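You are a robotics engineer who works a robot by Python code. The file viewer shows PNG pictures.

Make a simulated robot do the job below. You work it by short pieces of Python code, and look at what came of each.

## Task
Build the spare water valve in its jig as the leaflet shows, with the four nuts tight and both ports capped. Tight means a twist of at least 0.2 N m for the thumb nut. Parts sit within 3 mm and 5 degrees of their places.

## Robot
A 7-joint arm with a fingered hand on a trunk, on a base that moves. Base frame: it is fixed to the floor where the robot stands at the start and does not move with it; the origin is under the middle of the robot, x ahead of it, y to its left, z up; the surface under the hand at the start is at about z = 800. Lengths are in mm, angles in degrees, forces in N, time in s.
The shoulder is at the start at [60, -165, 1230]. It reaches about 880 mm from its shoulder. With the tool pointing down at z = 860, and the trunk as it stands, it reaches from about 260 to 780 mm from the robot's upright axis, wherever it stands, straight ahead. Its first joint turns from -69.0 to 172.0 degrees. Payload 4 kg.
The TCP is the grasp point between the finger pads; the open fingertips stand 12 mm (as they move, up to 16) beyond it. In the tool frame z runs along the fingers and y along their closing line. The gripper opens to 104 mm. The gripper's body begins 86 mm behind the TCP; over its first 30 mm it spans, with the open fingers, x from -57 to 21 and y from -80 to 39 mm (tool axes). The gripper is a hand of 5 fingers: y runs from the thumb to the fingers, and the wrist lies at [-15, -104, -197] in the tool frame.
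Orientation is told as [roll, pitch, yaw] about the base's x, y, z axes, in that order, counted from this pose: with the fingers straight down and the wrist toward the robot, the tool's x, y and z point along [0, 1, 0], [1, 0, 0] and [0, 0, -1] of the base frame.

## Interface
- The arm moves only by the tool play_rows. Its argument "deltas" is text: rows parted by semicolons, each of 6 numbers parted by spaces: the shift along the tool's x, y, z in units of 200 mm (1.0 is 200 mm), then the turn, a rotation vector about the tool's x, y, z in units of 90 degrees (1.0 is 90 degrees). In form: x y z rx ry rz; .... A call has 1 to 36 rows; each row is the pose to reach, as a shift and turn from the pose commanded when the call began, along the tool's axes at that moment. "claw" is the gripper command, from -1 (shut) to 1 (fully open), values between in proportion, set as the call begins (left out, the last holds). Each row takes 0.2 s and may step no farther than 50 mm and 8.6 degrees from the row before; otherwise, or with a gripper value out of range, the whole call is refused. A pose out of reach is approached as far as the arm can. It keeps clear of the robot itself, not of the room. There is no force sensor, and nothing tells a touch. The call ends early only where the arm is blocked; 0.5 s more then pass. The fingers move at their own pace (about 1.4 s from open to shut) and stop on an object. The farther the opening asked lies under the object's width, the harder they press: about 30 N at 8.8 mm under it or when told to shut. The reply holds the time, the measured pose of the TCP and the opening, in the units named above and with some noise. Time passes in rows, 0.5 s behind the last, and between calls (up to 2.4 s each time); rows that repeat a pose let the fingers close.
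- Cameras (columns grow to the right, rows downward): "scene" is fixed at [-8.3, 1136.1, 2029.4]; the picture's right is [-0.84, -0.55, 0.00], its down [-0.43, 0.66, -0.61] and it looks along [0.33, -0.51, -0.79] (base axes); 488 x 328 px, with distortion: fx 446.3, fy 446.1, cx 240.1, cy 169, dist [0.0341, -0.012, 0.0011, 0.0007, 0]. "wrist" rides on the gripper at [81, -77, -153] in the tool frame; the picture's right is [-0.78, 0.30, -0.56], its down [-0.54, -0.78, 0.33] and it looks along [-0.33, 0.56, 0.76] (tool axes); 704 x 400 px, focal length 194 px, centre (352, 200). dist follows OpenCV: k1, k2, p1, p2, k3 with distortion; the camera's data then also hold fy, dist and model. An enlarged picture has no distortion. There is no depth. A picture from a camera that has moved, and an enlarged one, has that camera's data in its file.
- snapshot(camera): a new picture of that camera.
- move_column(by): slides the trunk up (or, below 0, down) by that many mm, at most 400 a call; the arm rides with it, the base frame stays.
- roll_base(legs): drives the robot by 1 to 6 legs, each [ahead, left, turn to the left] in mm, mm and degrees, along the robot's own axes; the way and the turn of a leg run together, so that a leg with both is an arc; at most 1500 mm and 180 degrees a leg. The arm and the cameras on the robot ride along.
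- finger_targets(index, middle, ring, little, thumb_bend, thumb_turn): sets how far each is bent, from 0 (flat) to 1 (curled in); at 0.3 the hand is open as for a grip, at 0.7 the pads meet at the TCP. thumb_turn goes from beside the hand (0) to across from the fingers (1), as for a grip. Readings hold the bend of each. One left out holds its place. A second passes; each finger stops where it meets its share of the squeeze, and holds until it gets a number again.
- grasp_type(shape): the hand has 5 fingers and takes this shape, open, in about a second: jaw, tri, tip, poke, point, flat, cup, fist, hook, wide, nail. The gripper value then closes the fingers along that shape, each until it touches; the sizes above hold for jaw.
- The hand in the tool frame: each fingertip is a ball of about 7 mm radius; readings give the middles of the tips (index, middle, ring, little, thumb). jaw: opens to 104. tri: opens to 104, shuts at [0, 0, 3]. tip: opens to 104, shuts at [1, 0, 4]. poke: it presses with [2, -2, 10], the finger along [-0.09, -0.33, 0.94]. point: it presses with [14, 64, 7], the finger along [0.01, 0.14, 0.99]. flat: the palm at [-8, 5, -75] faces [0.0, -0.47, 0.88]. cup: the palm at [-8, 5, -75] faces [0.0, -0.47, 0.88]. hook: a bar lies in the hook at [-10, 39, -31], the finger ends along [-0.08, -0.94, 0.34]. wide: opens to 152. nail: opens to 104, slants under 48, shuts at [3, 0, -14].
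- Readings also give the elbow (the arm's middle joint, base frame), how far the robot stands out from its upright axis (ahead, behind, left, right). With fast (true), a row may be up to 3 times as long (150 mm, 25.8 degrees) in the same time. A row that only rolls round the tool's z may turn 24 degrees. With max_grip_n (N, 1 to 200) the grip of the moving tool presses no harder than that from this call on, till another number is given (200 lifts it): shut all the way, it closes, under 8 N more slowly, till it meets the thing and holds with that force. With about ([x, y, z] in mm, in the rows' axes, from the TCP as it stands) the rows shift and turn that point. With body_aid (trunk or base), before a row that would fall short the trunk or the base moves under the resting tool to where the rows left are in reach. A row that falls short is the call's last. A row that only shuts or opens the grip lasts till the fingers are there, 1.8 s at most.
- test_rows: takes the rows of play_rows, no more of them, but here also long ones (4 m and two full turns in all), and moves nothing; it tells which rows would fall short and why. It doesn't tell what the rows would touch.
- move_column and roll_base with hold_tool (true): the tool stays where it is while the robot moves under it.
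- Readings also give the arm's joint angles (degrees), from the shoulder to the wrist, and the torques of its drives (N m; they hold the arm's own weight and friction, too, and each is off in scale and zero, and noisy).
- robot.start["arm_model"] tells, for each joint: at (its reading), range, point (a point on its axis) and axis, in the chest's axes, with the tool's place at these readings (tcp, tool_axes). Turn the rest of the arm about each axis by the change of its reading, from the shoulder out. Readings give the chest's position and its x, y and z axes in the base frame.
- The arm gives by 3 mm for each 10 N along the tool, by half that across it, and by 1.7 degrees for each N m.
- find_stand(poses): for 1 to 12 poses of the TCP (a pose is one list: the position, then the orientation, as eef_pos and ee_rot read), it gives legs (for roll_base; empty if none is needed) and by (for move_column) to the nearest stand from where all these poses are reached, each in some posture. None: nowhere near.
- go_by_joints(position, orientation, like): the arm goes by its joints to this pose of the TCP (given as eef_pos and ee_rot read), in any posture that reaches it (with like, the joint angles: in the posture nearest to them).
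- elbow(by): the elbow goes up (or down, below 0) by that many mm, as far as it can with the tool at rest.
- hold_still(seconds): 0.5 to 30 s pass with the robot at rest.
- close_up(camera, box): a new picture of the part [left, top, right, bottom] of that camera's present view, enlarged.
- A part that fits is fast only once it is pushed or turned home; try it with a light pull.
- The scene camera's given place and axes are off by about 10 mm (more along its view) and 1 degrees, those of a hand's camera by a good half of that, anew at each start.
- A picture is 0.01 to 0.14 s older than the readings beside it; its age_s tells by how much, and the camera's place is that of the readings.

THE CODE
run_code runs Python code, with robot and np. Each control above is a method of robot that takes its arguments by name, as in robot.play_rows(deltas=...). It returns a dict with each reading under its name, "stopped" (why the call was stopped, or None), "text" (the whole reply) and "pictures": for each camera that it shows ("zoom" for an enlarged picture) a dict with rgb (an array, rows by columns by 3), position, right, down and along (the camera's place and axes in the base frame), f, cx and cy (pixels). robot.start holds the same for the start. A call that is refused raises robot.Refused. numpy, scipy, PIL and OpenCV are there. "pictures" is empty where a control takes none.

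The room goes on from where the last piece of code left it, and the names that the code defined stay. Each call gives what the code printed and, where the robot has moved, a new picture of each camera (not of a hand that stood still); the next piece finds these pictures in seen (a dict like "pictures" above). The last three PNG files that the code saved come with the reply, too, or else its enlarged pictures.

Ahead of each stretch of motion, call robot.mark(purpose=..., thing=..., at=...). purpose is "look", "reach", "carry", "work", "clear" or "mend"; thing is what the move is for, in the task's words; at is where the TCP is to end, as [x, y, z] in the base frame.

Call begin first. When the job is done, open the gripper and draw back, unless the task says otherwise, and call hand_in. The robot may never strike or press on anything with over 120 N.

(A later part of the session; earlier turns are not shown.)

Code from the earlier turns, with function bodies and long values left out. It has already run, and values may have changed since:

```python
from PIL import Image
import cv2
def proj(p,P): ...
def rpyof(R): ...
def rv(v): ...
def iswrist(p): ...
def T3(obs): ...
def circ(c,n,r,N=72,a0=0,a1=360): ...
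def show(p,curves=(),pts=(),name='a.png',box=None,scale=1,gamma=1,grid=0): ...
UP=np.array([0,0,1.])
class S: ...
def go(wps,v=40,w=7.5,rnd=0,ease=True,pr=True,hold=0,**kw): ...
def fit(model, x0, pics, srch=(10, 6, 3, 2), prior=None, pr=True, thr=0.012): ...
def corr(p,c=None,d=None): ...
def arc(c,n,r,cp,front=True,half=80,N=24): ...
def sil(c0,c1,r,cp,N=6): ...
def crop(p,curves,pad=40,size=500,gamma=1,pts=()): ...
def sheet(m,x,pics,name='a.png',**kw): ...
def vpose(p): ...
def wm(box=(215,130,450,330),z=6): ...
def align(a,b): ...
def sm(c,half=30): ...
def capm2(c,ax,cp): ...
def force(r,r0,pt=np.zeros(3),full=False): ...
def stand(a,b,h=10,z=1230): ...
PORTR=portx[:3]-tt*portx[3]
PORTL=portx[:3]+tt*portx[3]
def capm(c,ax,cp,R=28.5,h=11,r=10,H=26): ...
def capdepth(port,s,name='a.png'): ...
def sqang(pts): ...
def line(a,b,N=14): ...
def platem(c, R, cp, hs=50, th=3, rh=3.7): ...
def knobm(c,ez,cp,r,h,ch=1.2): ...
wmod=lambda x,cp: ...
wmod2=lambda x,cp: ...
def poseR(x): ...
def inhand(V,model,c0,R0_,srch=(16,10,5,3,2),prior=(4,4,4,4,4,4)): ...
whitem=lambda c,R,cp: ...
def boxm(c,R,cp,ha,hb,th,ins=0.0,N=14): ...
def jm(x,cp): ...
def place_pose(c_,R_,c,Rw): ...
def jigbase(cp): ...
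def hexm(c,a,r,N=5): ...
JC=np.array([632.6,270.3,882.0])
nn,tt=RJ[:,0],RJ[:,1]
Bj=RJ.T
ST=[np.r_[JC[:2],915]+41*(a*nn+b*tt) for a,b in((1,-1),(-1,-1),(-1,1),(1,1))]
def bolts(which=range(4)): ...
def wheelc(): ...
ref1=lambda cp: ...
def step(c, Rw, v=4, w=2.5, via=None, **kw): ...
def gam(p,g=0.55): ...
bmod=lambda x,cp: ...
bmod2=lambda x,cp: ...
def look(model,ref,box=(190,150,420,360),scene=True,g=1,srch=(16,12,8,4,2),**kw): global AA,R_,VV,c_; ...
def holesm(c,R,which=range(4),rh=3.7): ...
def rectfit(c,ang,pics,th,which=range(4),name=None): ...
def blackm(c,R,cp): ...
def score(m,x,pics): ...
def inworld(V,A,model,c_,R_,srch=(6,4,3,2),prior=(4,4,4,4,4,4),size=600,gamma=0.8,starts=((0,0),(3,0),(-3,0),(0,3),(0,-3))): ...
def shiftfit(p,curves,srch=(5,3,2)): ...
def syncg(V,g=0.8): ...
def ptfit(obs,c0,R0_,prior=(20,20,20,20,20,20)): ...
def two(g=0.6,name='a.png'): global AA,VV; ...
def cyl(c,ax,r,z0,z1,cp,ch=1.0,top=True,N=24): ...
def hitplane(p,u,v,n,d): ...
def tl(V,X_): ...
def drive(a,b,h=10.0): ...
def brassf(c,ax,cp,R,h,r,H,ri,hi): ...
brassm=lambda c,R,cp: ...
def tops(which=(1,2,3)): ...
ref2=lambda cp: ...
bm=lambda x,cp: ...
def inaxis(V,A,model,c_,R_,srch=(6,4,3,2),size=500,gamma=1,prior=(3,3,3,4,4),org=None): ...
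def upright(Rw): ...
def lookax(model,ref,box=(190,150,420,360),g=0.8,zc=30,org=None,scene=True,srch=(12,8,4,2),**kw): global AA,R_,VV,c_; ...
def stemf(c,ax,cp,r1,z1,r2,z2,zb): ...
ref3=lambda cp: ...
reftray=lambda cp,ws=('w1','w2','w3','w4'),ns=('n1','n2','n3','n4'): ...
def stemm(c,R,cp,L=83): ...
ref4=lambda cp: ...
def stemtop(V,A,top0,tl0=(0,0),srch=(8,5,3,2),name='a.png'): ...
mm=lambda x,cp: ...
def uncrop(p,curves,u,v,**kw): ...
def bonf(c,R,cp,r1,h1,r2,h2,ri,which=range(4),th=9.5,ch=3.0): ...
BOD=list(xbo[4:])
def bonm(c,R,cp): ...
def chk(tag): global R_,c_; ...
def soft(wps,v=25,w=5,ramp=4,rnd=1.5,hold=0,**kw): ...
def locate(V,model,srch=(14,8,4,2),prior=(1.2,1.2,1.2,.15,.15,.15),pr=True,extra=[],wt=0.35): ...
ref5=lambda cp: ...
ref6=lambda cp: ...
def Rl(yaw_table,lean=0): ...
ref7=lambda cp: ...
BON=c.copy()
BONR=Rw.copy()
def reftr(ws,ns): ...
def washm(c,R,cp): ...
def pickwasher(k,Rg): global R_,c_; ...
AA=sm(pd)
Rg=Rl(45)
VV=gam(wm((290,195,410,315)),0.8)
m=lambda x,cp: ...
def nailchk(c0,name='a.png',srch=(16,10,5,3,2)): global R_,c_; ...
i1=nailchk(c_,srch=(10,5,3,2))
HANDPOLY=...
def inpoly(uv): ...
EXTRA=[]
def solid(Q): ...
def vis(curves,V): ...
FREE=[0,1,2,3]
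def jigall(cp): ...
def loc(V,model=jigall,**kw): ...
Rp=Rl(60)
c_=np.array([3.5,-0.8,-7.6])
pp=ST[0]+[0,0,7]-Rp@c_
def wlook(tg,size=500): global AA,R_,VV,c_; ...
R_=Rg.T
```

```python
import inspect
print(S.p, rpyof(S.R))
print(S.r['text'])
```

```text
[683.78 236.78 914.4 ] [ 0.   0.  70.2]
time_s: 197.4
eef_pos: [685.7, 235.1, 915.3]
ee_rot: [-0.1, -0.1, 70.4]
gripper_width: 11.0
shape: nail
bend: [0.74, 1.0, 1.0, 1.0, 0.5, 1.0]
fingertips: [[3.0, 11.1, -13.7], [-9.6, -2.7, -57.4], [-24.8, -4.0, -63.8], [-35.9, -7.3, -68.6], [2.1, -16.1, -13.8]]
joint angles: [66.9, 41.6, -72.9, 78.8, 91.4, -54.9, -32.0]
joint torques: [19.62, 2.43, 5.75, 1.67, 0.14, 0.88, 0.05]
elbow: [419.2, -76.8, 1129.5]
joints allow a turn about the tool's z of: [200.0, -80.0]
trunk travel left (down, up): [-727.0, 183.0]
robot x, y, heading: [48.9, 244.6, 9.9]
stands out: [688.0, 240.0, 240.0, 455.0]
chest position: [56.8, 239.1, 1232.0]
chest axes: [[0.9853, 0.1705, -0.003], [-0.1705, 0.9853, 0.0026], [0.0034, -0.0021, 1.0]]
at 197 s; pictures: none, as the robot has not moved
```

```python
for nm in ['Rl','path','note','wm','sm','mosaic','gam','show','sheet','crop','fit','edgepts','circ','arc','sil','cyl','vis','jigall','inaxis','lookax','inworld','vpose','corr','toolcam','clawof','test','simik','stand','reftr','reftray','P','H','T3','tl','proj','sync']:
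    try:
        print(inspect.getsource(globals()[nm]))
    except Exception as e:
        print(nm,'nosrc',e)
print(FREE,EXTRA,ST,BON,BONR)
c=wlook(ST[0])
```

```text
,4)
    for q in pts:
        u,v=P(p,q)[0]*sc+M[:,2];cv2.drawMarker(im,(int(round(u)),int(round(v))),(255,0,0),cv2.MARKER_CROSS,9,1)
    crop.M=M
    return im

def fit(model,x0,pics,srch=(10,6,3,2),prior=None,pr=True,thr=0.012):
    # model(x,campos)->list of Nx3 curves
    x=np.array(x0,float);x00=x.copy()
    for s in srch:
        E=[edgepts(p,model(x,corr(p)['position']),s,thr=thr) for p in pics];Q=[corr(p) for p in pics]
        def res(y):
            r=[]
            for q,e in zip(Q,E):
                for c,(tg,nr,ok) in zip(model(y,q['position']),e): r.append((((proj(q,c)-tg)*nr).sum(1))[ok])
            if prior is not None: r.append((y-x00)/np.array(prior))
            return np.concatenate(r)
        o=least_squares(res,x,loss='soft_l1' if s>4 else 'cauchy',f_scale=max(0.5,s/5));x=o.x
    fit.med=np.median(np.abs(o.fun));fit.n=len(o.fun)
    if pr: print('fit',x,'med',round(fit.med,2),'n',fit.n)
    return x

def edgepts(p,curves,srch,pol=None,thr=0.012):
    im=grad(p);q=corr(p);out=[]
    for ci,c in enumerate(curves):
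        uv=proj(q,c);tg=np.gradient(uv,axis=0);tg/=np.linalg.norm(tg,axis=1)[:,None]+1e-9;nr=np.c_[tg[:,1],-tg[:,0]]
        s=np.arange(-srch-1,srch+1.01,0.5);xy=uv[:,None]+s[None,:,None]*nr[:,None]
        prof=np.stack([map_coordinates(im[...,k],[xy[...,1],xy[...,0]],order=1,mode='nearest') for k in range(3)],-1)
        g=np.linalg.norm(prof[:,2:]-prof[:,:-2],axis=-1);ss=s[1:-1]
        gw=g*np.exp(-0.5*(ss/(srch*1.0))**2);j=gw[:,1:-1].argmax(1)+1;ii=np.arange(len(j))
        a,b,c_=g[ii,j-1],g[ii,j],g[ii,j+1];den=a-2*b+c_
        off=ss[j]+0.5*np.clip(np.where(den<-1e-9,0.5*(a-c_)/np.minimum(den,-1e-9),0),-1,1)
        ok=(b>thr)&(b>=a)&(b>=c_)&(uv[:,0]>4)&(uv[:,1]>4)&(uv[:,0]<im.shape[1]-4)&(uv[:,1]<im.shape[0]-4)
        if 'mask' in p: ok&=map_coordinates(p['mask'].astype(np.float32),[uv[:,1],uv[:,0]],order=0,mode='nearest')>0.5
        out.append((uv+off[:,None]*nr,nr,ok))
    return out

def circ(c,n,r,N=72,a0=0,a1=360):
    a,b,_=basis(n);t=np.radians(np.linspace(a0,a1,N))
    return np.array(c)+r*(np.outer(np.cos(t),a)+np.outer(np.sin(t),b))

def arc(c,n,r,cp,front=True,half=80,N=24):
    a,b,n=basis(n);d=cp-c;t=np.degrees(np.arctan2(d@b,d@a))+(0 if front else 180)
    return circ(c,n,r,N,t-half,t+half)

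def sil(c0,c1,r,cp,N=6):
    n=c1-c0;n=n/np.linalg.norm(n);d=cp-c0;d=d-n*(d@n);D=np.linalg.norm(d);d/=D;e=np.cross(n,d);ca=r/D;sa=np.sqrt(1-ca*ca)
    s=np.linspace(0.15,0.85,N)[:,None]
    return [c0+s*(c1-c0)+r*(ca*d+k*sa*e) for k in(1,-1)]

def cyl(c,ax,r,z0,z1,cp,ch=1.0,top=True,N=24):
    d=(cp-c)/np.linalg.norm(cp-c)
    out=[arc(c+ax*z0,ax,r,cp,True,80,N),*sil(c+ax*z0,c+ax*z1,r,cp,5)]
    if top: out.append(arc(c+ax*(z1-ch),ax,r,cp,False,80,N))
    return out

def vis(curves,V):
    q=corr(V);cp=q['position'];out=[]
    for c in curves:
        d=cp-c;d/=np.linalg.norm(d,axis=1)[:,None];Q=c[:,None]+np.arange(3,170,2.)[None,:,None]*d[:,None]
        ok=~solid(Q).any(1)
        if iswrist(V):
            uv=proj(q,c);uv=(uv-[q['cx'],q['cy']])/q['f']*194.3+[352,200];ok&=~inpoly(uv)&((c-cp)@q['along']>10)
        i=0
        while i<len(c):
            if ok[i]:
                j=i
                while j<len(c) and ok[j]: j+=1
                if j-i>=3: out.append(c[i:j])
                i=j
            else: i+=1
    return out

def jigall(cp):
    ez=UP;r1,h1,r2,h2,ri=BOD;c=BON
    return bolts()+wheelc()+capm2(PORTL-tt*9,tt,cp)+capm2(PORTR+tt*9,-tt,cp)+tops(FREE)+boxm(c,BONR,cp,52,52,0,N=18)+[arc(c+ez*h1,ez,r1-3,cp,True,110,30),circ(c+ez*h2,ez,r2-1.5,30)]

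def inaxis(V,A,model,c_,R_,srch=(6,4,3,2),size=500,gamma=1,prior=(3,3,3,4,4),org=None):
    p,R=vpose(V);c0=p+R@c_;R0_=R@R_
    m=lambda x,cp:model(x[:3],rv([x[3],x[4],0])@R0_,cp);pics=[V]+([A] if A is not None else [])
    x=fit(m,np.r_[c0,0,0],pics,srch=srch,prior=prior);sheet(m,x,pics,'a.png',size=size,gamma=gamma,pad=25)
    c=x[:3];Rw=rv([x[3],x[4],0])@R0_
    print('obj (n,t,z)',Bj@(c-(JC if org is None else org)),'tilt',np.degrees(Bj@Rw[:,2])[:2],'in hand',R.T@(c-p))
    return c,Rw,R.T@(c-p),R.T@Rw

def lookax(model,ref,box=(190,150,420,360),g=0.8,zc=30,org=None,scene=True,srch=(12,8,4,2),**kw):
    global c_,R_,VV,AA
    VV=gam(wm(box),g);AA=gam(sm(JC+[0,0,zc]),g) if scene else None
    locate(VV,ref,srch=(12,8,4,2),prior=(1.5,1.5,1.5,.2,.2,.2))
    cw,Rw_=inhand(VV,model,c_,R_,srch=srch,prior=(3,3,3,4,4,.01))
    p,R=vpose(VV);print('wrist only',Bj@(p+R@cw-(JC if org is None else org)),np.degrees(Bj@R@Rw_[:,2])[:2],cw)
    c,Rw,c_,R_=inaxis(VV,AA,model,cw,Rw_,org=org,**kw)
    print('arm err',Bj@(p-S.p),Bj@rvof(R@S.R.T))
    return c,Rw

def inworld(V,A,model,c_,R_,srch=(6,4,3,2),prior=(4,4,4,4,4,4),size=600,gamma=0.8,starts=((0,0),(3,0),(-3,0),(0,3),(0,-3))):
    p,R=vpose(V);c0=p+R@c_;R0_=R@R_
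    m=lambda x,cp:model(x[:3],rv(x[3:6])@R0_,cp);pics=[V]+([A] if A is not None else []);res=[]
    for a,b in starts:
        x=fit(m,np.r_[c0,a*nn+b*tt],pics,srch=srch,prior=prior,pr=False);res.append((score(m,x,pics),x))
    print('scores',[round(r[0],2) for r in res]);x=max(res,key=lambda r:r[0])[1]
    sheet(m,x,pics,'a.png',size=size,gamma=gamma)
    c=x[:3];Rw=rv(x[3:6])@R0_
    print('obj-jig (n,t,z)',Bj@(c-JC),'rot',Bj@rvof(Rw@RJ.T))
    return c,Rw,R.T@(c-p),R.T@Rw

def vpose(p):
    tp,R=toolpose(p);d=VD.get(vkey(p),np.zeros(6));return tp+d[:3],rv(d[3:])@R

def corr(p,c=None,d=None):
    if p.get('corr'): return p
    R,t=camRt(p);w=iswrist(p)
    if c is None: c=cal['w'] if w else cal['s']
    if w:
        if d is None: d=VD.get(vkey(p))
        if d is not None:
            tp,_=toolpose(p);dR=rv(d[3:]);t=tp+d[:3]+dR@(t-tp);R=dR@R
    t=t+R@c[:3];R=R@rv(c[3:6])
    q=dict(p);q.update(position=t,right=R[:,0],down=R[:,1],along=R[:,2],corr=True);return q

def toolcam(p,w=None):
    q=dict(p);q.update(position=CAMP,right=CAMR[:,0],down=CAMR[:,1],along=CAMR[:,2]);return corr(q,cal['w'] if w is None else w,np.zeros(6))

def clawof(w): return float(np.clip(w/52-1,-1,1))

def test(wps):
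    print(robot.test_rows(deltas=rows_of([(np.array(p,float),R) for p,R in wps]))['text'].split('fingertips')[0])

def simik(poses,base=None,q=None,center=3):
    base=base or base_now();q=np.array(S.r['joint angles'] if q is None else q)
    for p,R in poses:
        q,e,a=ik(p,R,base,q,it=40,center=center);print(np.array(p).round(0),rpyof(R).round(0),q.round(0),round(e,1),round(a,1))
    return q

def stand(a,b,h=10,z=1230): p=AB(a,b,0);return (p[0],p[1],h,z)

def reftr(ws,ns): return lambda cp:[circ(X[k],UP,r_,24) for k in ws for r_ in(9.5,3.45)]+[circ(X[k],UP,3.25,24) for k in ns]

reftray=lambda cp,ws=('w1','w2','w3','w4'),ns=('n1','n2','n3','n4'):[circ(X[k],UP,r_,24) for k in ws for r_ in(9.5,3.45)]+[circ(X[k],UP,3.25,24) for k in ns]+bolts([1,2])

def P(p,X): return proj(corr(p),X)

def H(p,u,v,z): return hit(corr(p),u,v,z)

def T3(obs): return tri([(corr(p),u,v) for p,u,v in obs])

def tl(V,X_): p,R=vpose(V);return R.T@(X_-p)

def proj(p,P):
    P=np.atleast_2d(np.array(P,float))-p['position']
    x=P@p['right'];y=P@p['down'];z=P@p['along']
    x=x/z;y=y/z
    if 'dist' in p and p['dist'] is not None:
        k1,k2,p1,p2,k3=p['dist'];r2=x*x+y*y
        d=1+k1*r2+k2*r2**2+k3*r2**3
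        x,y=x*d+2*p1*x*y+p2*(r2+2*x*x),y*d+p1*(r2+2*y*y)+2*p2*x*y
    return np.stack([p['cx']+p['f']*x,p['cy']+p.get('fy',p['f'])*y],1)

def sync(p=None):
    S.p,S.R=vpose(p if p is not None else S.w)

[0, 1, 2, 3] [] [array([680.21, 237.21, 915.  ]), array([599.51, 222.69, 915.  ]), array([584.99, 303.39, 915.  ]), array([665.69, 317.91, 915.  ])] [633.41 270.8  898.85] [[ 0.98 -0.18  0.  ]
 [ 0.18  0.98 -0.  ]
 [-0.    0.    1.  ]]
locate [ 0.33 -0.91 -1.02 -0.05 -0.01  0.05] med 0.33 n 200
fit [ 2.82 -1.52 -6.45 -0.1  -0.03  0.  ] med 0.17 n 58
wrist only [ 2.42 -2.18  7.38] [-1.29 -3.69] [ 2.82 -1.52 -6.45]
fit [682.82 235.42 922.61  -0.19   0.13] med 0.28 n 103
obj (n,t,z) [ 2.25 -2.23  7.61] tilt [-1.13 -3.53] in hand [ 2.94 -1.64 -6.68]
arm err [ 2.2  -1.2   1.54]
at 197 s; pictures: b.png, a.png
```

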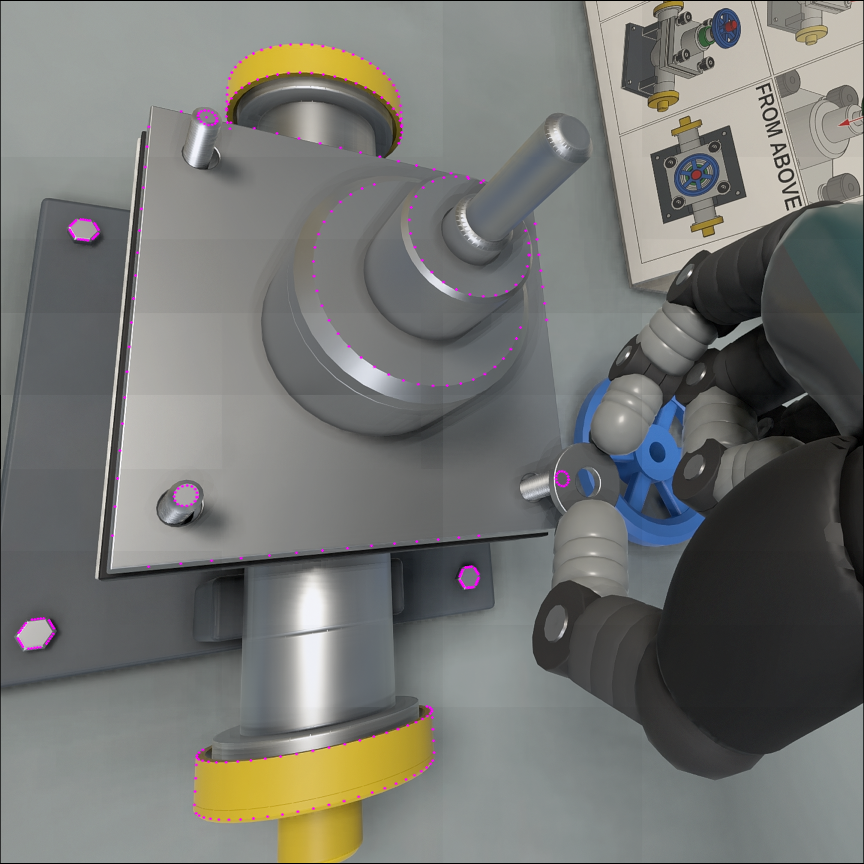

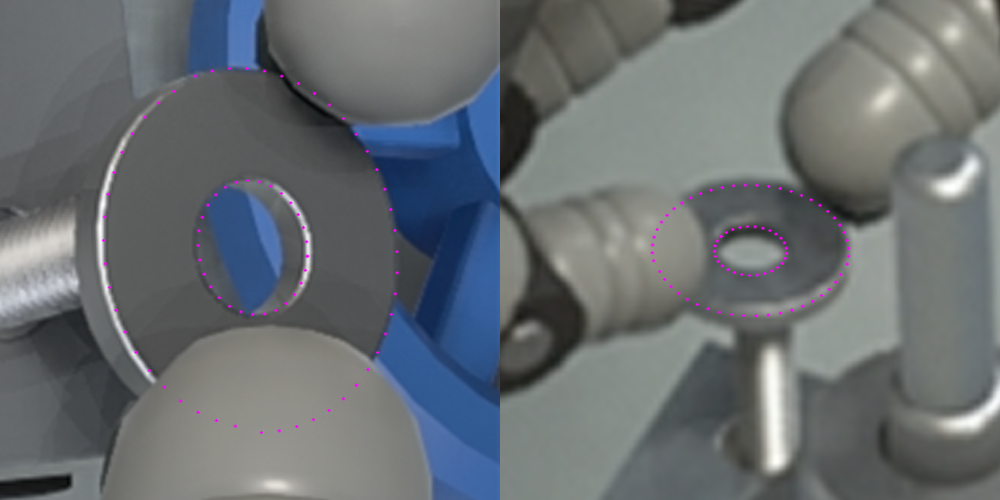

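```python
tg=S.p-2.3*nn+2.2*tt-UP*3.3
robot.mark(purpose='carry',thing='washer',at=[float(v) for v in tg-UP*12])
r=go([(tg,S.R)],v=2.5,hold=1)
c=wlook(ST[0])
```

```text
t 198.4 stop None pos [683.4, 238.1, 911.9] rot [-0.1, -0.1, 70.4] w 10.9 | cam-pose [682.36 237.63 910.84] [-0.08 -0.1  70.23] | err [ 1.23 -0.9  -0.26] [ 0.06 -0.11  0.03]
   q [66.5, 41.5, -73.1, 79.2, 90.8, -54.4, -31.5] tq [19.69, 1.6, 5.96, 1.74, 0.2, 0.87, 0.05] tips [3.6, 12.1, -13.0] [-9.6, -2.7, -57.4] [3.5, -16.4, -13.6]
locate [0.95 1.09 0.85 0.01 0.01 0.02] med 0.41 n 202
fit [ 3.75 -1.75 -7.22  0.12 -1.08  0.  ] med 0.21 n 59
wrist only [-0.82  1.29  3.91] [-2.02 -2.81] [ 3.75 -1.75 -7.22]
fit [679.33 238.44 918.67  -0.71  -0.46] med 0.34 n 113
obj (n,t,z) [-0.65  1.37  3.67] tilt [-2.35 -2.04] in hand [ 3.64 -1.59 -6.98]
arm err [ 2.18 -0.2   0.59]
at 198 s; pictures: scene, wrist, b.png, a.png
```

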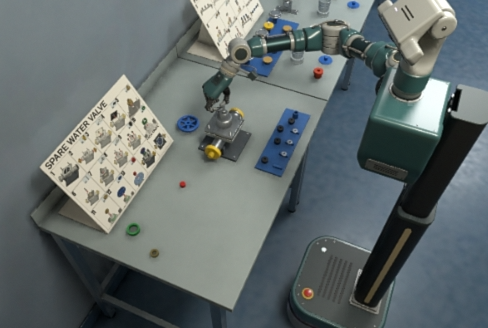

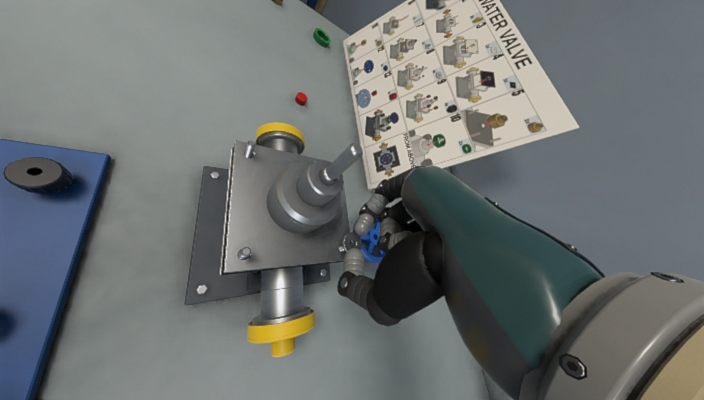

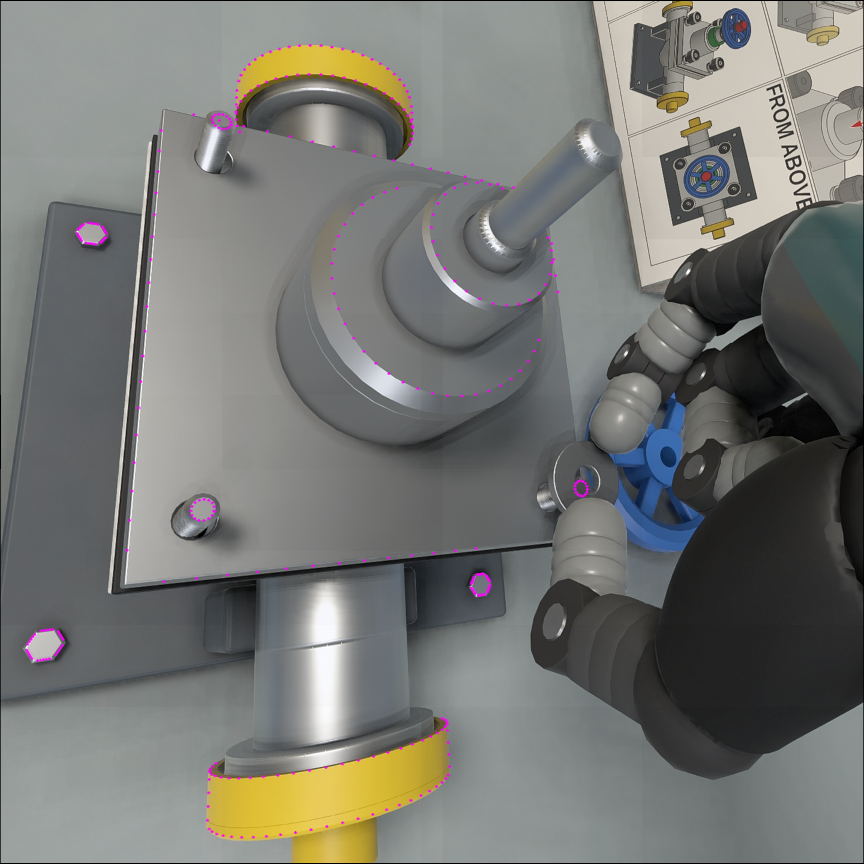

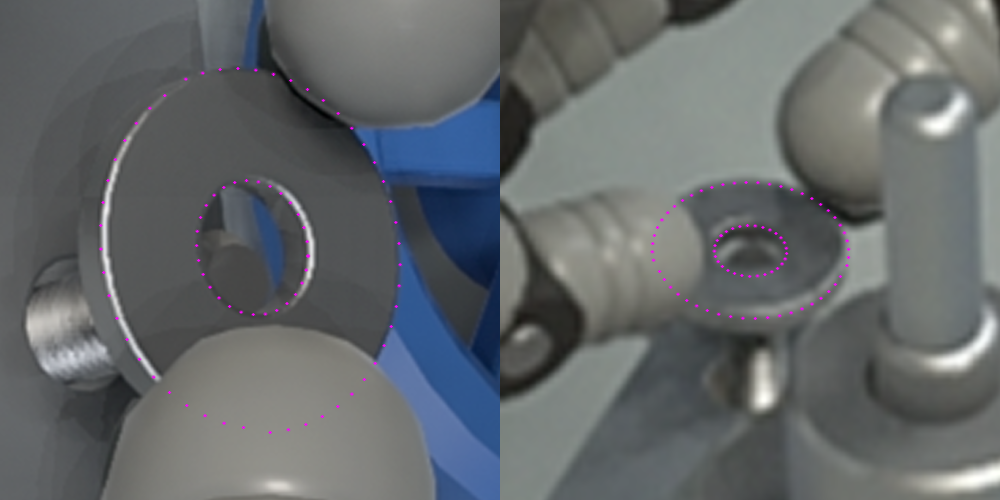

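```python
rf=S.r
p1=S.p+0.9*nn-1.2*tt
r=go([(p1,S.R),(p1-UP*5,S.R)],v=1.8,hold=1,ease=False)
print(Bj@force(r,rf))
c=wlook(ST[0])
```

```text
t 199.6 stop None pos [684.2, 238.6, 908.1] rot [-0.1, -0.4, 70.5] w 11.8 | cam-pose [684.98 236.41 908.27] [-0.01 -0.19 70.22] | err [ 2.76 -1.11  2.17] [ 0.18 -0.08  0.02]
   q [66.1, 41.2, -72.9, 78.4, 91.0, -54.2, -32.2] tq [16.34, 2.01, 4.3, 1.68, 0.11, 0.5, -0.01] tips [4.3, 13.1, -12.8] [-9.6, -2.7, -57.4] [2.7, -15.3, -15.5]
[-0.45  0.51 -4.27]
locate [ 0.29  1.75  0.69  0.05 -0.03  0.02] med 0.35 n 209
fit [ 3.54 -1.16 -7.04 -3.68  4.56 -0.  ] med 0.43 n 30
wrist only [1.49 0.77 0.99] [-0.28 -7.63] [ 3.54 -1.16 -7.04]
fit [681.13 238.06 916.9   -2.13   1.63] med 0.6 n 66
obj (n,t,z) [1.05 0.67 1.9 ] tilt [ 1.69 -5.84] in hand [ 3.87 -1.46 -7.95]
arm err [3.12 0.09 2.86]
at 200 s; pictures: scene, wrist, b.png, a.png
```

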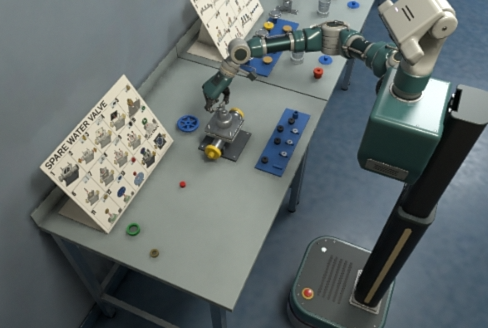

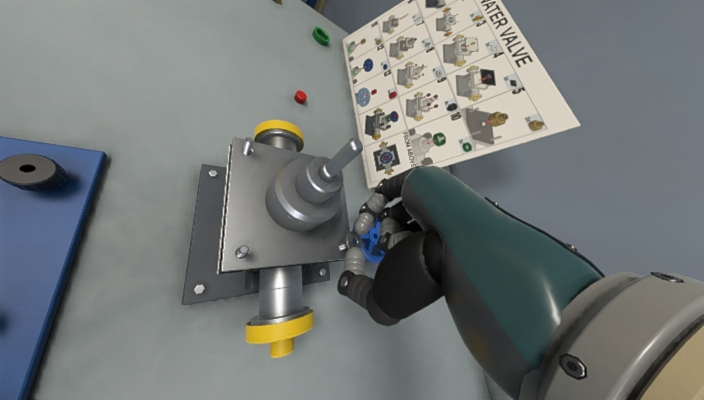

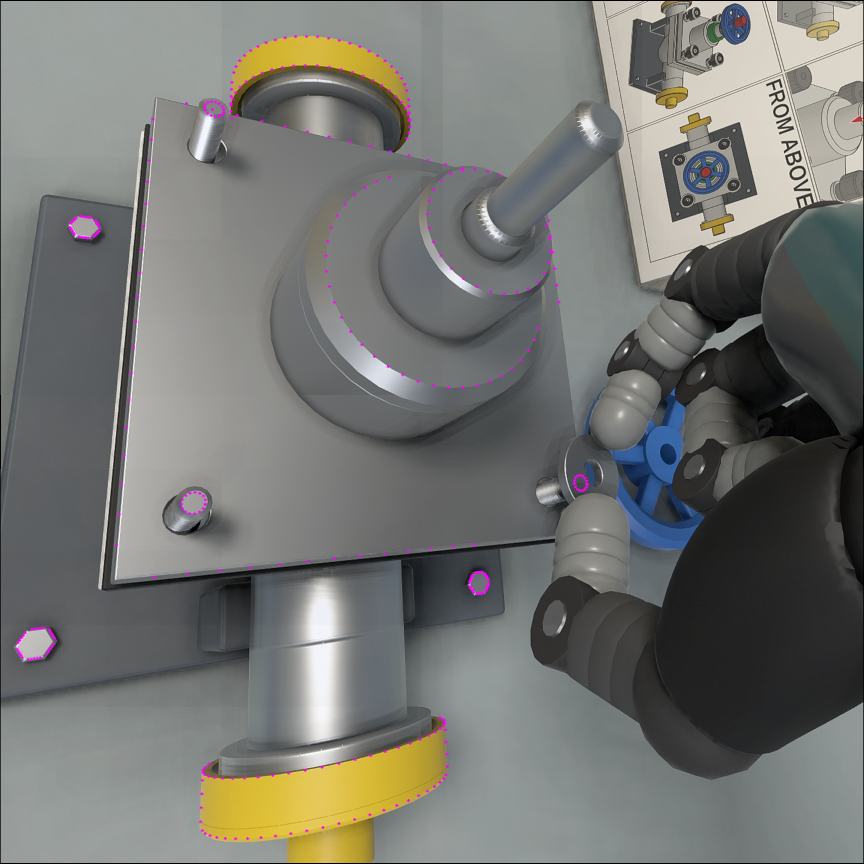

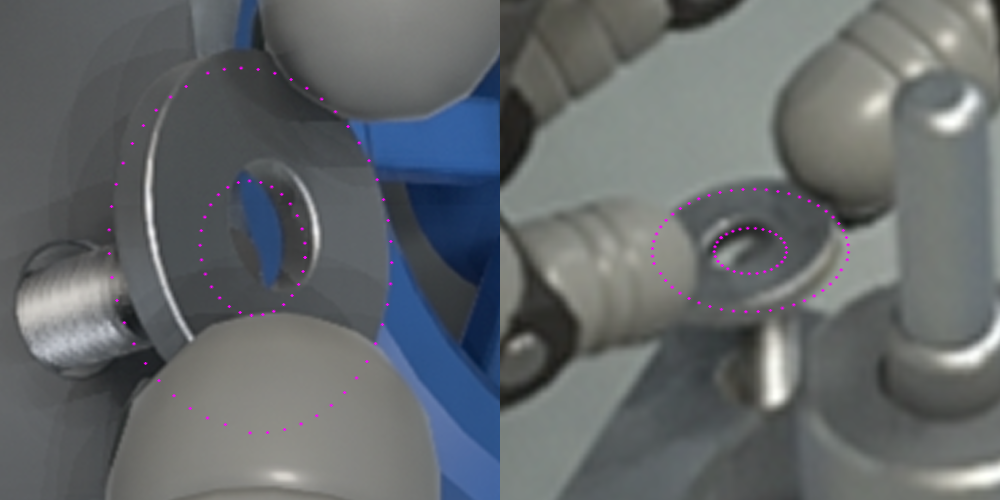

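```python
def washm2(c,R,cp):
    ez=R[:,2];return [arc(c,ez,9.4,cp,False,80,30),arc(c,ez,9.3,cp,True,60,20),arc(c-ez*2.8,ez,9.5,cp,True,55,20),circ(c,ez,3.5,30)]
p,R=vpose(VV);res=[]
for ang in (-25,-15,15,25):
  for dz in (0,2):
    R0=rv(R[:,1]*ang);c0=p+R@np.array([3,-1,-8-dz])
    m=lambda x,cp:washm2(x[:3],rv([x[3],x[4],0])@R0,cp)
    x=fit(m,np.r_[c0,0,0],[VV,AA],srch=(10,6,4,3,2),prior=(3,3,3,10,10),pr=False)
    res.append((score(m,x,[VV,AA]),x,R0));print(ang,dz,round(res[-1][0],3),Bj@(x[:3]-ST[0]),np.degrees(Bj@(rv([x[3],x[4],0])@R0)[:,2])[:2],R.T@(x[:3]-p))
sc,x,R0=max(res,key=lambda r:r[0])
m=lambda x,cp:washm2(x[:3],rv([x[3],x[4],0])@R0,cp)+[circ(ST[0],UP,1.85,16)]+sil(ST[0]-UP*16,ST[0]-UP*1,3,cp,12)
sheet(m,x,[VV,AA],'a.png',size=700,pad=15)
```

```text
-25 0 0.256 [1.34 0.88 1.95] [-13.53   1.31] [ 3.72 -1.13 -7.99]
-25 2 0.177 [0.74 1.31 5.02] [-5.39 25.09] [  4.45  -1.05 -11.07]
-15 0 0.297 [1.27 0.92 2.24] [2.91 0.68] [ 3.8  -1.13 -8.29]
-15 2 0.298 [2.73 0.68 2.91] [6.34 9.15] [ 2.42 -0.61 -8.96]
15 0 0.354 [1.83 1.28 3.09] [13.65 -0.6 ] [ 3.49 -0.53 -9.14]
15 2 0.405 [2.26 0.87 2.53] [13.87 -4.06] [ 2.91 -0.68 -8.58]
25 0 0.299 [2.08 0.6  2.65] [ 19.77 -10.18] [ 2.94 -1.01 -8.7 ]
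25 2 0.263 [1.97 0.29 3.71] [17.76 -4.93] [ 2.88 -1.32 -9.76]
at 200 s; pictures: a.png
```

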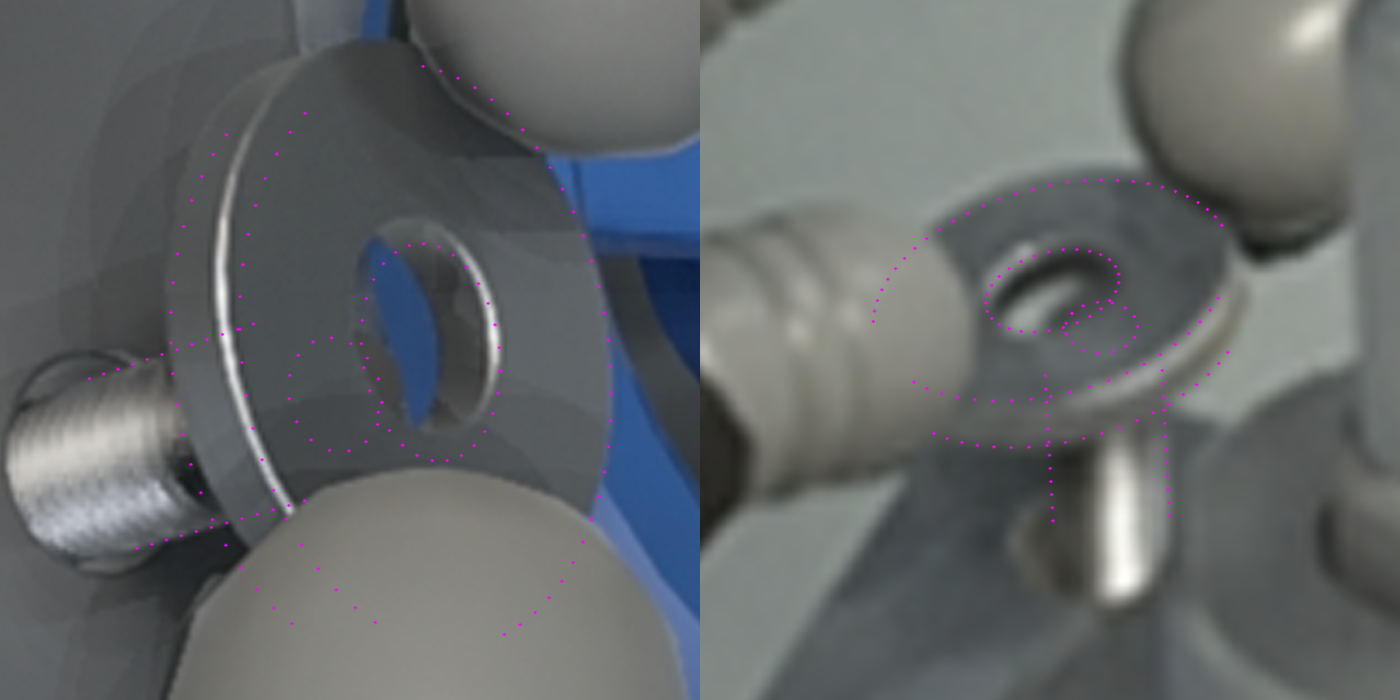

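```python
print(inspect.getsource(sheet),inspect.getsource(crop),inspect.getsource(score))
Ms=[]
for pic in (VV,AA):
    crop(pic,m(x,corr(pic)['position']),size=700,pad=15);Ms.append(crop.M.copy())
def unc(M,u,v): return (np.array([u,v])-M[:,2])/M[0,0]
u1=unc(Ms[0],424,326);u2=unc(Ms[1],353,283)
c0=T3([(VV,*u1),(AA,*u2)]);print(c0)
c0=c0[0] if isinstance(c0,tuple) else c0
print(Bj@(c0-ST[0]))
res=[]
for tn in (10,18,26):
  for tt_ in (-12,-4,4):
    R0=align(UP,(UP+np.tan(np.radians(tn))*nn+np.tan(np.radians(tt_))*tt))
    m=lambda x,cp:washm2(x[:3],rv([x[3],x[4],0])@R0,cp)
    x=fit(m,np.r_[c0,0,0],[VV,AA],srch=(6,4,3,2),prior=(1,1,1,10,10),pr=False)
    res.append((score(m,x,[VV,AA]),x,R0));print(tn,tt_,round(res[-1][0],3),Bj@(x[:3]-ST[0]),np.degrees(Bj@(rv([x[3],x[4],0])@R0)[:,2])[:2],R.T@(x[:3]-p))
sc,x,R0=max(res,key=lambda r:r[0])
m=lambda x,cp:washm2(x[:3],rv([x[3],x[4],0])@R0,cp)+[circ(ST[0],UP,1.85,16)]+sil(ST[0]-UP*16,ST[0]-UP*1,3,cp,12)
sheet(m,x,[VV,AA],'a.png',size=700,pad=15)
```

```text
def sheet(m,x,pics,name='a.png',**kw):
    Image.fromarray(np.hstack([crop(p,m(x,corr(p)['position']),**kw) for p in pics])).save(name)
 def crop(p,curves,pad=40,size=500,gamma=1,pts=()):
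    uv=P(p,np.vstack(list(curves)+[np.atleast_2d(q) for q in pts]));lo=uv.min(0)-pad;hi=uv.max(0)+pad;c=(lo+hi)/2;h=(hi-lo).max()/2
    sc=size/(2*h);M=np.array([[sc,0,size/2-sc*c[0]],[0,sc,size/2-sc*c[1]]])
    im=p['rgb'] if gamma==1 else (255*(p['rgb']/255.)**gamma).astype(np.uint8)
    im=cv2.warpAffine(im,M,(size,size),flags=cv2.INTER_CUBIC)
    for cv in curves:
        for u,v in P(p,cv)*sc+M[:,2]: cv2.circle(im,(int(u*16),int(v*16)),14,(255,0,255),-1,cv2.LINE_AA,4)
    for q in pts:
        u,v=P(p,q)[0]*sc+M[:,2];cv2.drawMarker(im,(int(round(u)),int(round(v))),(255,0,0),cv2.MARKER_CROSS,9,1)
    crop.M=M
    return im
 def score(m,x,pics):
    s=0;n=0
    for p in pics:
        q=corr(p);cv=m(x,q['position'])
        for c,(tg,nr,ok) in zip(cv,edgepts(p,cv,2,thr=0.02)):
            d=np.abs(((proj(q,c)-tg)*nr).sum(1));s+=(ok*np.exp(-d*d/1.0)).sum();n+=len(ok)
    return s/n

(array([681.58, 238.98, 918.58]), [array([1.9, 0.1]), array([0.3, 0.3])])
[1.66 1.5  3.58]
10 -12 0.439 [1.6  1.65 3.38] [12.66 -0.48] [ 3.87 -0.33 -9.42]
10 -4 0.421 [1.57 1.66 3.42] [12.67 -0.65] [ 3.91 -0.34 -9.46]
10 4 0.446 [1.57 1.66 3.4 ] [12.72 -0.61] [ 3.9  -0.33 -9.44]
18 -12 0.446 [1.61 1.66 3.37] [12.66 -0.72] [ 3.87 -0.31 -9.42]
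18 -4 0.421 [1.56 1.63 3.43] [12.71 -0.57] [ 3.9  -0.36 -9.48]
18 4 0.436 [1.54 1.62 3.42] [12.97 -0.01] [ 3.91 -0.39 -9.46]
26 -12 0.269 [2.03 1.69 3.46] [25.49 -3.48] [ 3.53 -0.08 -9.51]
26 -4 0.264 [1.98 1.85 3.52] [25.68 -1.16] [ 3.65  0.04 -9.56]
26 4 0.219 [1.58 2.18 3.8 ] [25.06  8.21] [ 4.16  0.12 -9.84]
at 200 s; pictures: a.png
```

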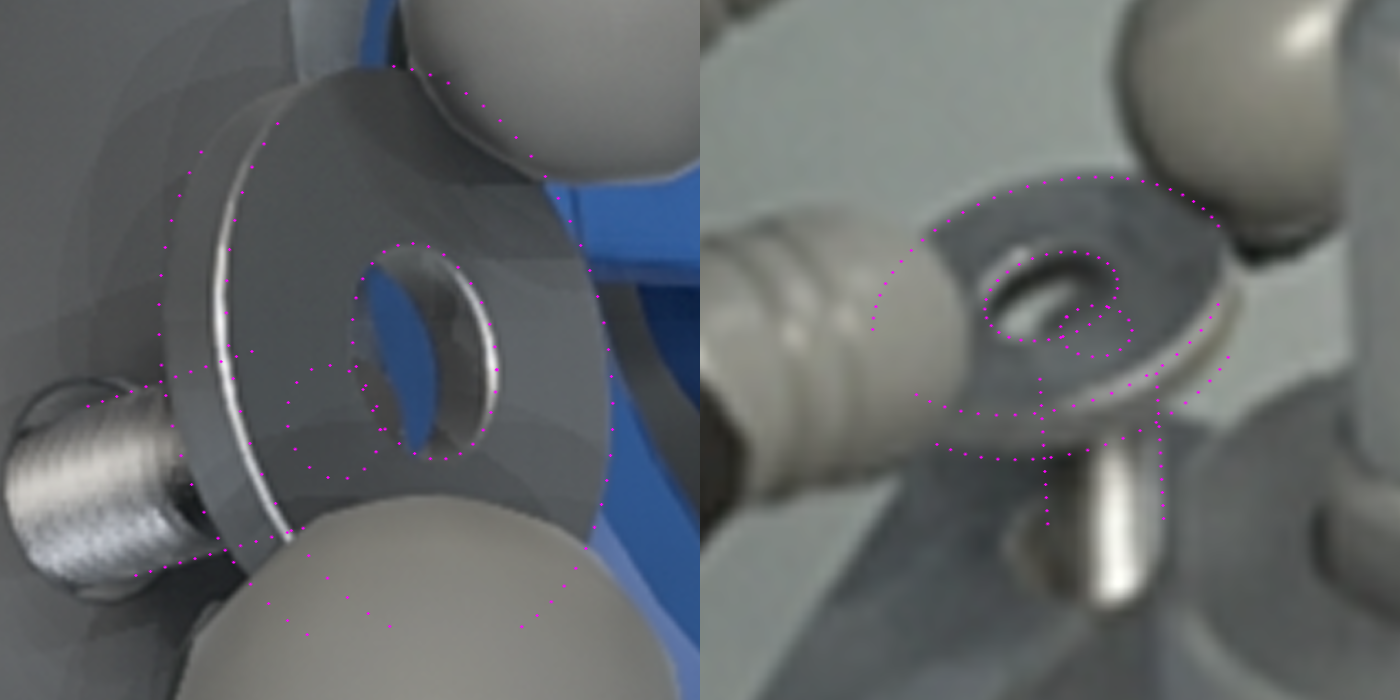

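```python
p,R=vpose(VV);Rw=rv([x[3],x[4],0])@R0;c_=R.T@(x[:3]-p);R_=R.T@Rw
def wlook(tg,size=500,fast=False):
    global c_,R_,VV,AA
    VV=gam(wm((190,110,430,350)),0.8);AA=gam(sm(tg),0.8)
    cv=loc(VV);show(VV,cv+[circ(tg,UP,1.85,16)],name='b.png',scale=0.6)
    p,R=vpose(VV);res=[]
    for dt in ((0,0),(8,0),(-8,0),(0,8),(0,-8)):
      for dz in (0,2,-2):
        R0=rv([dt[0],dt[1],0])@R@R_;c0=p+R@c_+UP*dz
        m=lambda x,cp:washm2(x[:3],rv([x[3],x[4],0])@R0,cp)
        x=fit(m,np.r_[c0,0,0],[VV,AA],srch=(9,5,3,2),prior=(2,2,2,10,10),pr=False);res.append((score(m,x,[VV,AA]),x,R0))
    sc,x,R0=max(res,key=lambda r:r[0]);Rw=rv([x[3],x[4],0])@R0;c=x[:3]
    m=lambda x,cp:washm2(c,Rw,cp)+[circ(tg,UP,1.85,16)]+sil(tg-UP*16,tg-UP*1,3,cp,12)
    sheet(m,x,[VV,AA],'a.png',size=size,pad=15)
    c_=R.T@(c-p);R_=R.T@Rw
    print('score',round(sc,2),'top',Bj@(c-tg),'bottom',Bj@(c-3*Rw[:,2]-tg),'tilt',np.degrees(Bj@Rw[:,2])[:2],'in hand',c_,'arm err',Bj@(p-S.p));return c
robot.mark(purpose='mend',thing='washer',at=[float(v) for v in S.p])
p1=S.p-0.9*nn-1.2*tt+UP*0.8
r=go([(p1,S.R)],v=0.9,hold=1,ease=False)
print(Bj@force(r,rf))
c=wlook(ST[0])
```

```text
t 200.4 stop None pos [683.2, 237.2, 908.4] rot [0.0, -0.2, 70.4] w 11.5 | cam-pose [682.05 237.78 906.9 ] [171.29  19.32 158.77] | err [0.5 1.6 0. ] [0.12 0.11 0.08]
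   q [66.1, 41.5, -72.9, 78.9, 90.8, -54.2, -31.9] tq [18.46, 1.58, 5.24, 2.48, 0.4, 0.71, 0.1] tips [4.3, 13.1, -12.8] [-9.6, -2.7, -57.4] [2.7, -15.3, -15.5]
[-1.04  1.08 -1.17]
locate [ 1.92 -0.59  1.1  -0.02 -0.09 -0.02] med 0.36 n 185
score 0.46 top [-0.21  0.7   2.37] bottom [-0.73  0.64 -0.59] tilt [9.98 1.13] in hand [ 4.08 -0.73 -9.36] arm err [2.56 0.57 1.11]
at 200 s; pictures: scene, wrist, b.png, a.png
```

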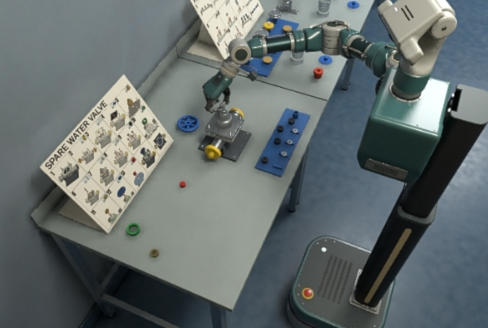

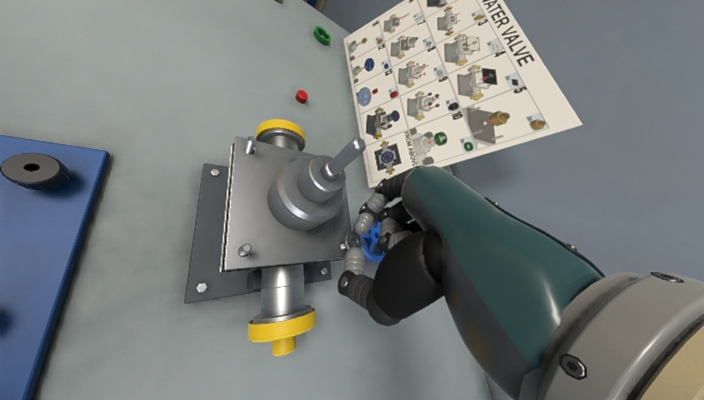

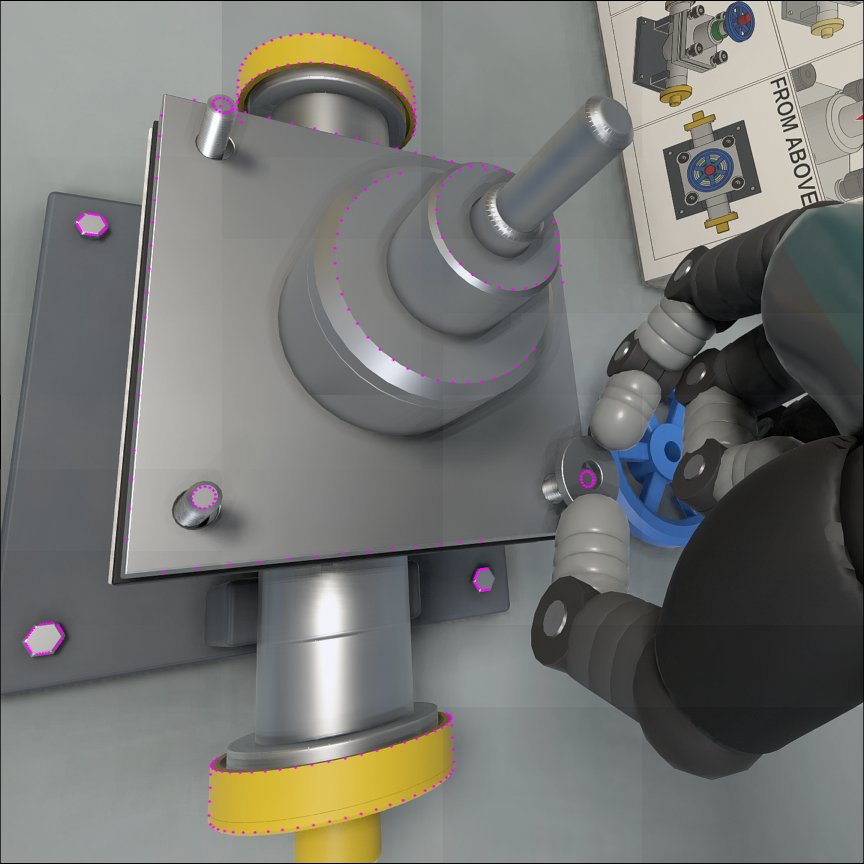

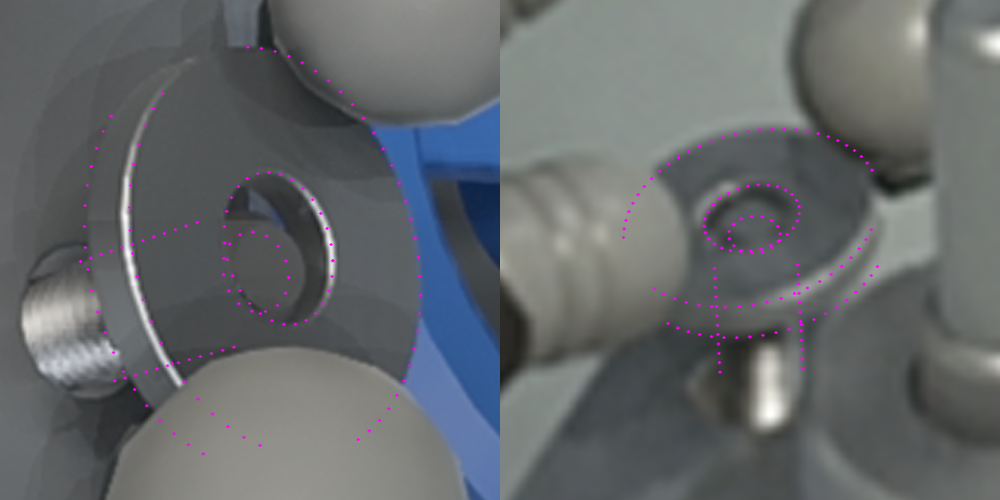

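```python
robot.mark(purpose='carry',thing='washer',at=[float(v) for v in S.p-UP*6])
p1=S.p+0.3*nn-0.4*tt-UP*1.5
r=go([(p1,S.R),(p1-UP*4,S.R)],v=1.5,hold=1,ease=False)
print(Bj@force(r,rf))
c=wlook(ST[0])
```

```text
t 201.4 stop None pos [683.8, 237.0, 902.8] rot [0.0, -0.2, 70.4] w 11.5 | cam-pose [681.66 235.45 902.6 ] [171.27  19.36 158.79] | err [-0.25 -0.38  1.2 ] [0.13 0.06 0.11]
   q [65.4, 41.4, -72.9, 78.5, 90.8, -53.8, -32.5] tq [19.16, 1.55, 5.65, 1.92, 0.27, 0.69, 0.06] tips [4.3, 13.1, -12.8] [-9.6, -2.7, -57.4] [2.7, -15.3, -15.5]
[-0.82  0.04 -0.35]
locate [ 1.99  0.98 -0.45 -0.02 -0.07 -0.03] med 0.44 n 175
score 0.39 top [-0.45  0.04 -3.91] bottom [-0.93 -0.03 -6.87] tilt [9.16 1.39] in hand [ 3.92 -0.6  -8.94] arm err [1.82 0.28 0.76]
at 201 s; pictures: scene, wrist, b.png, a.png
```

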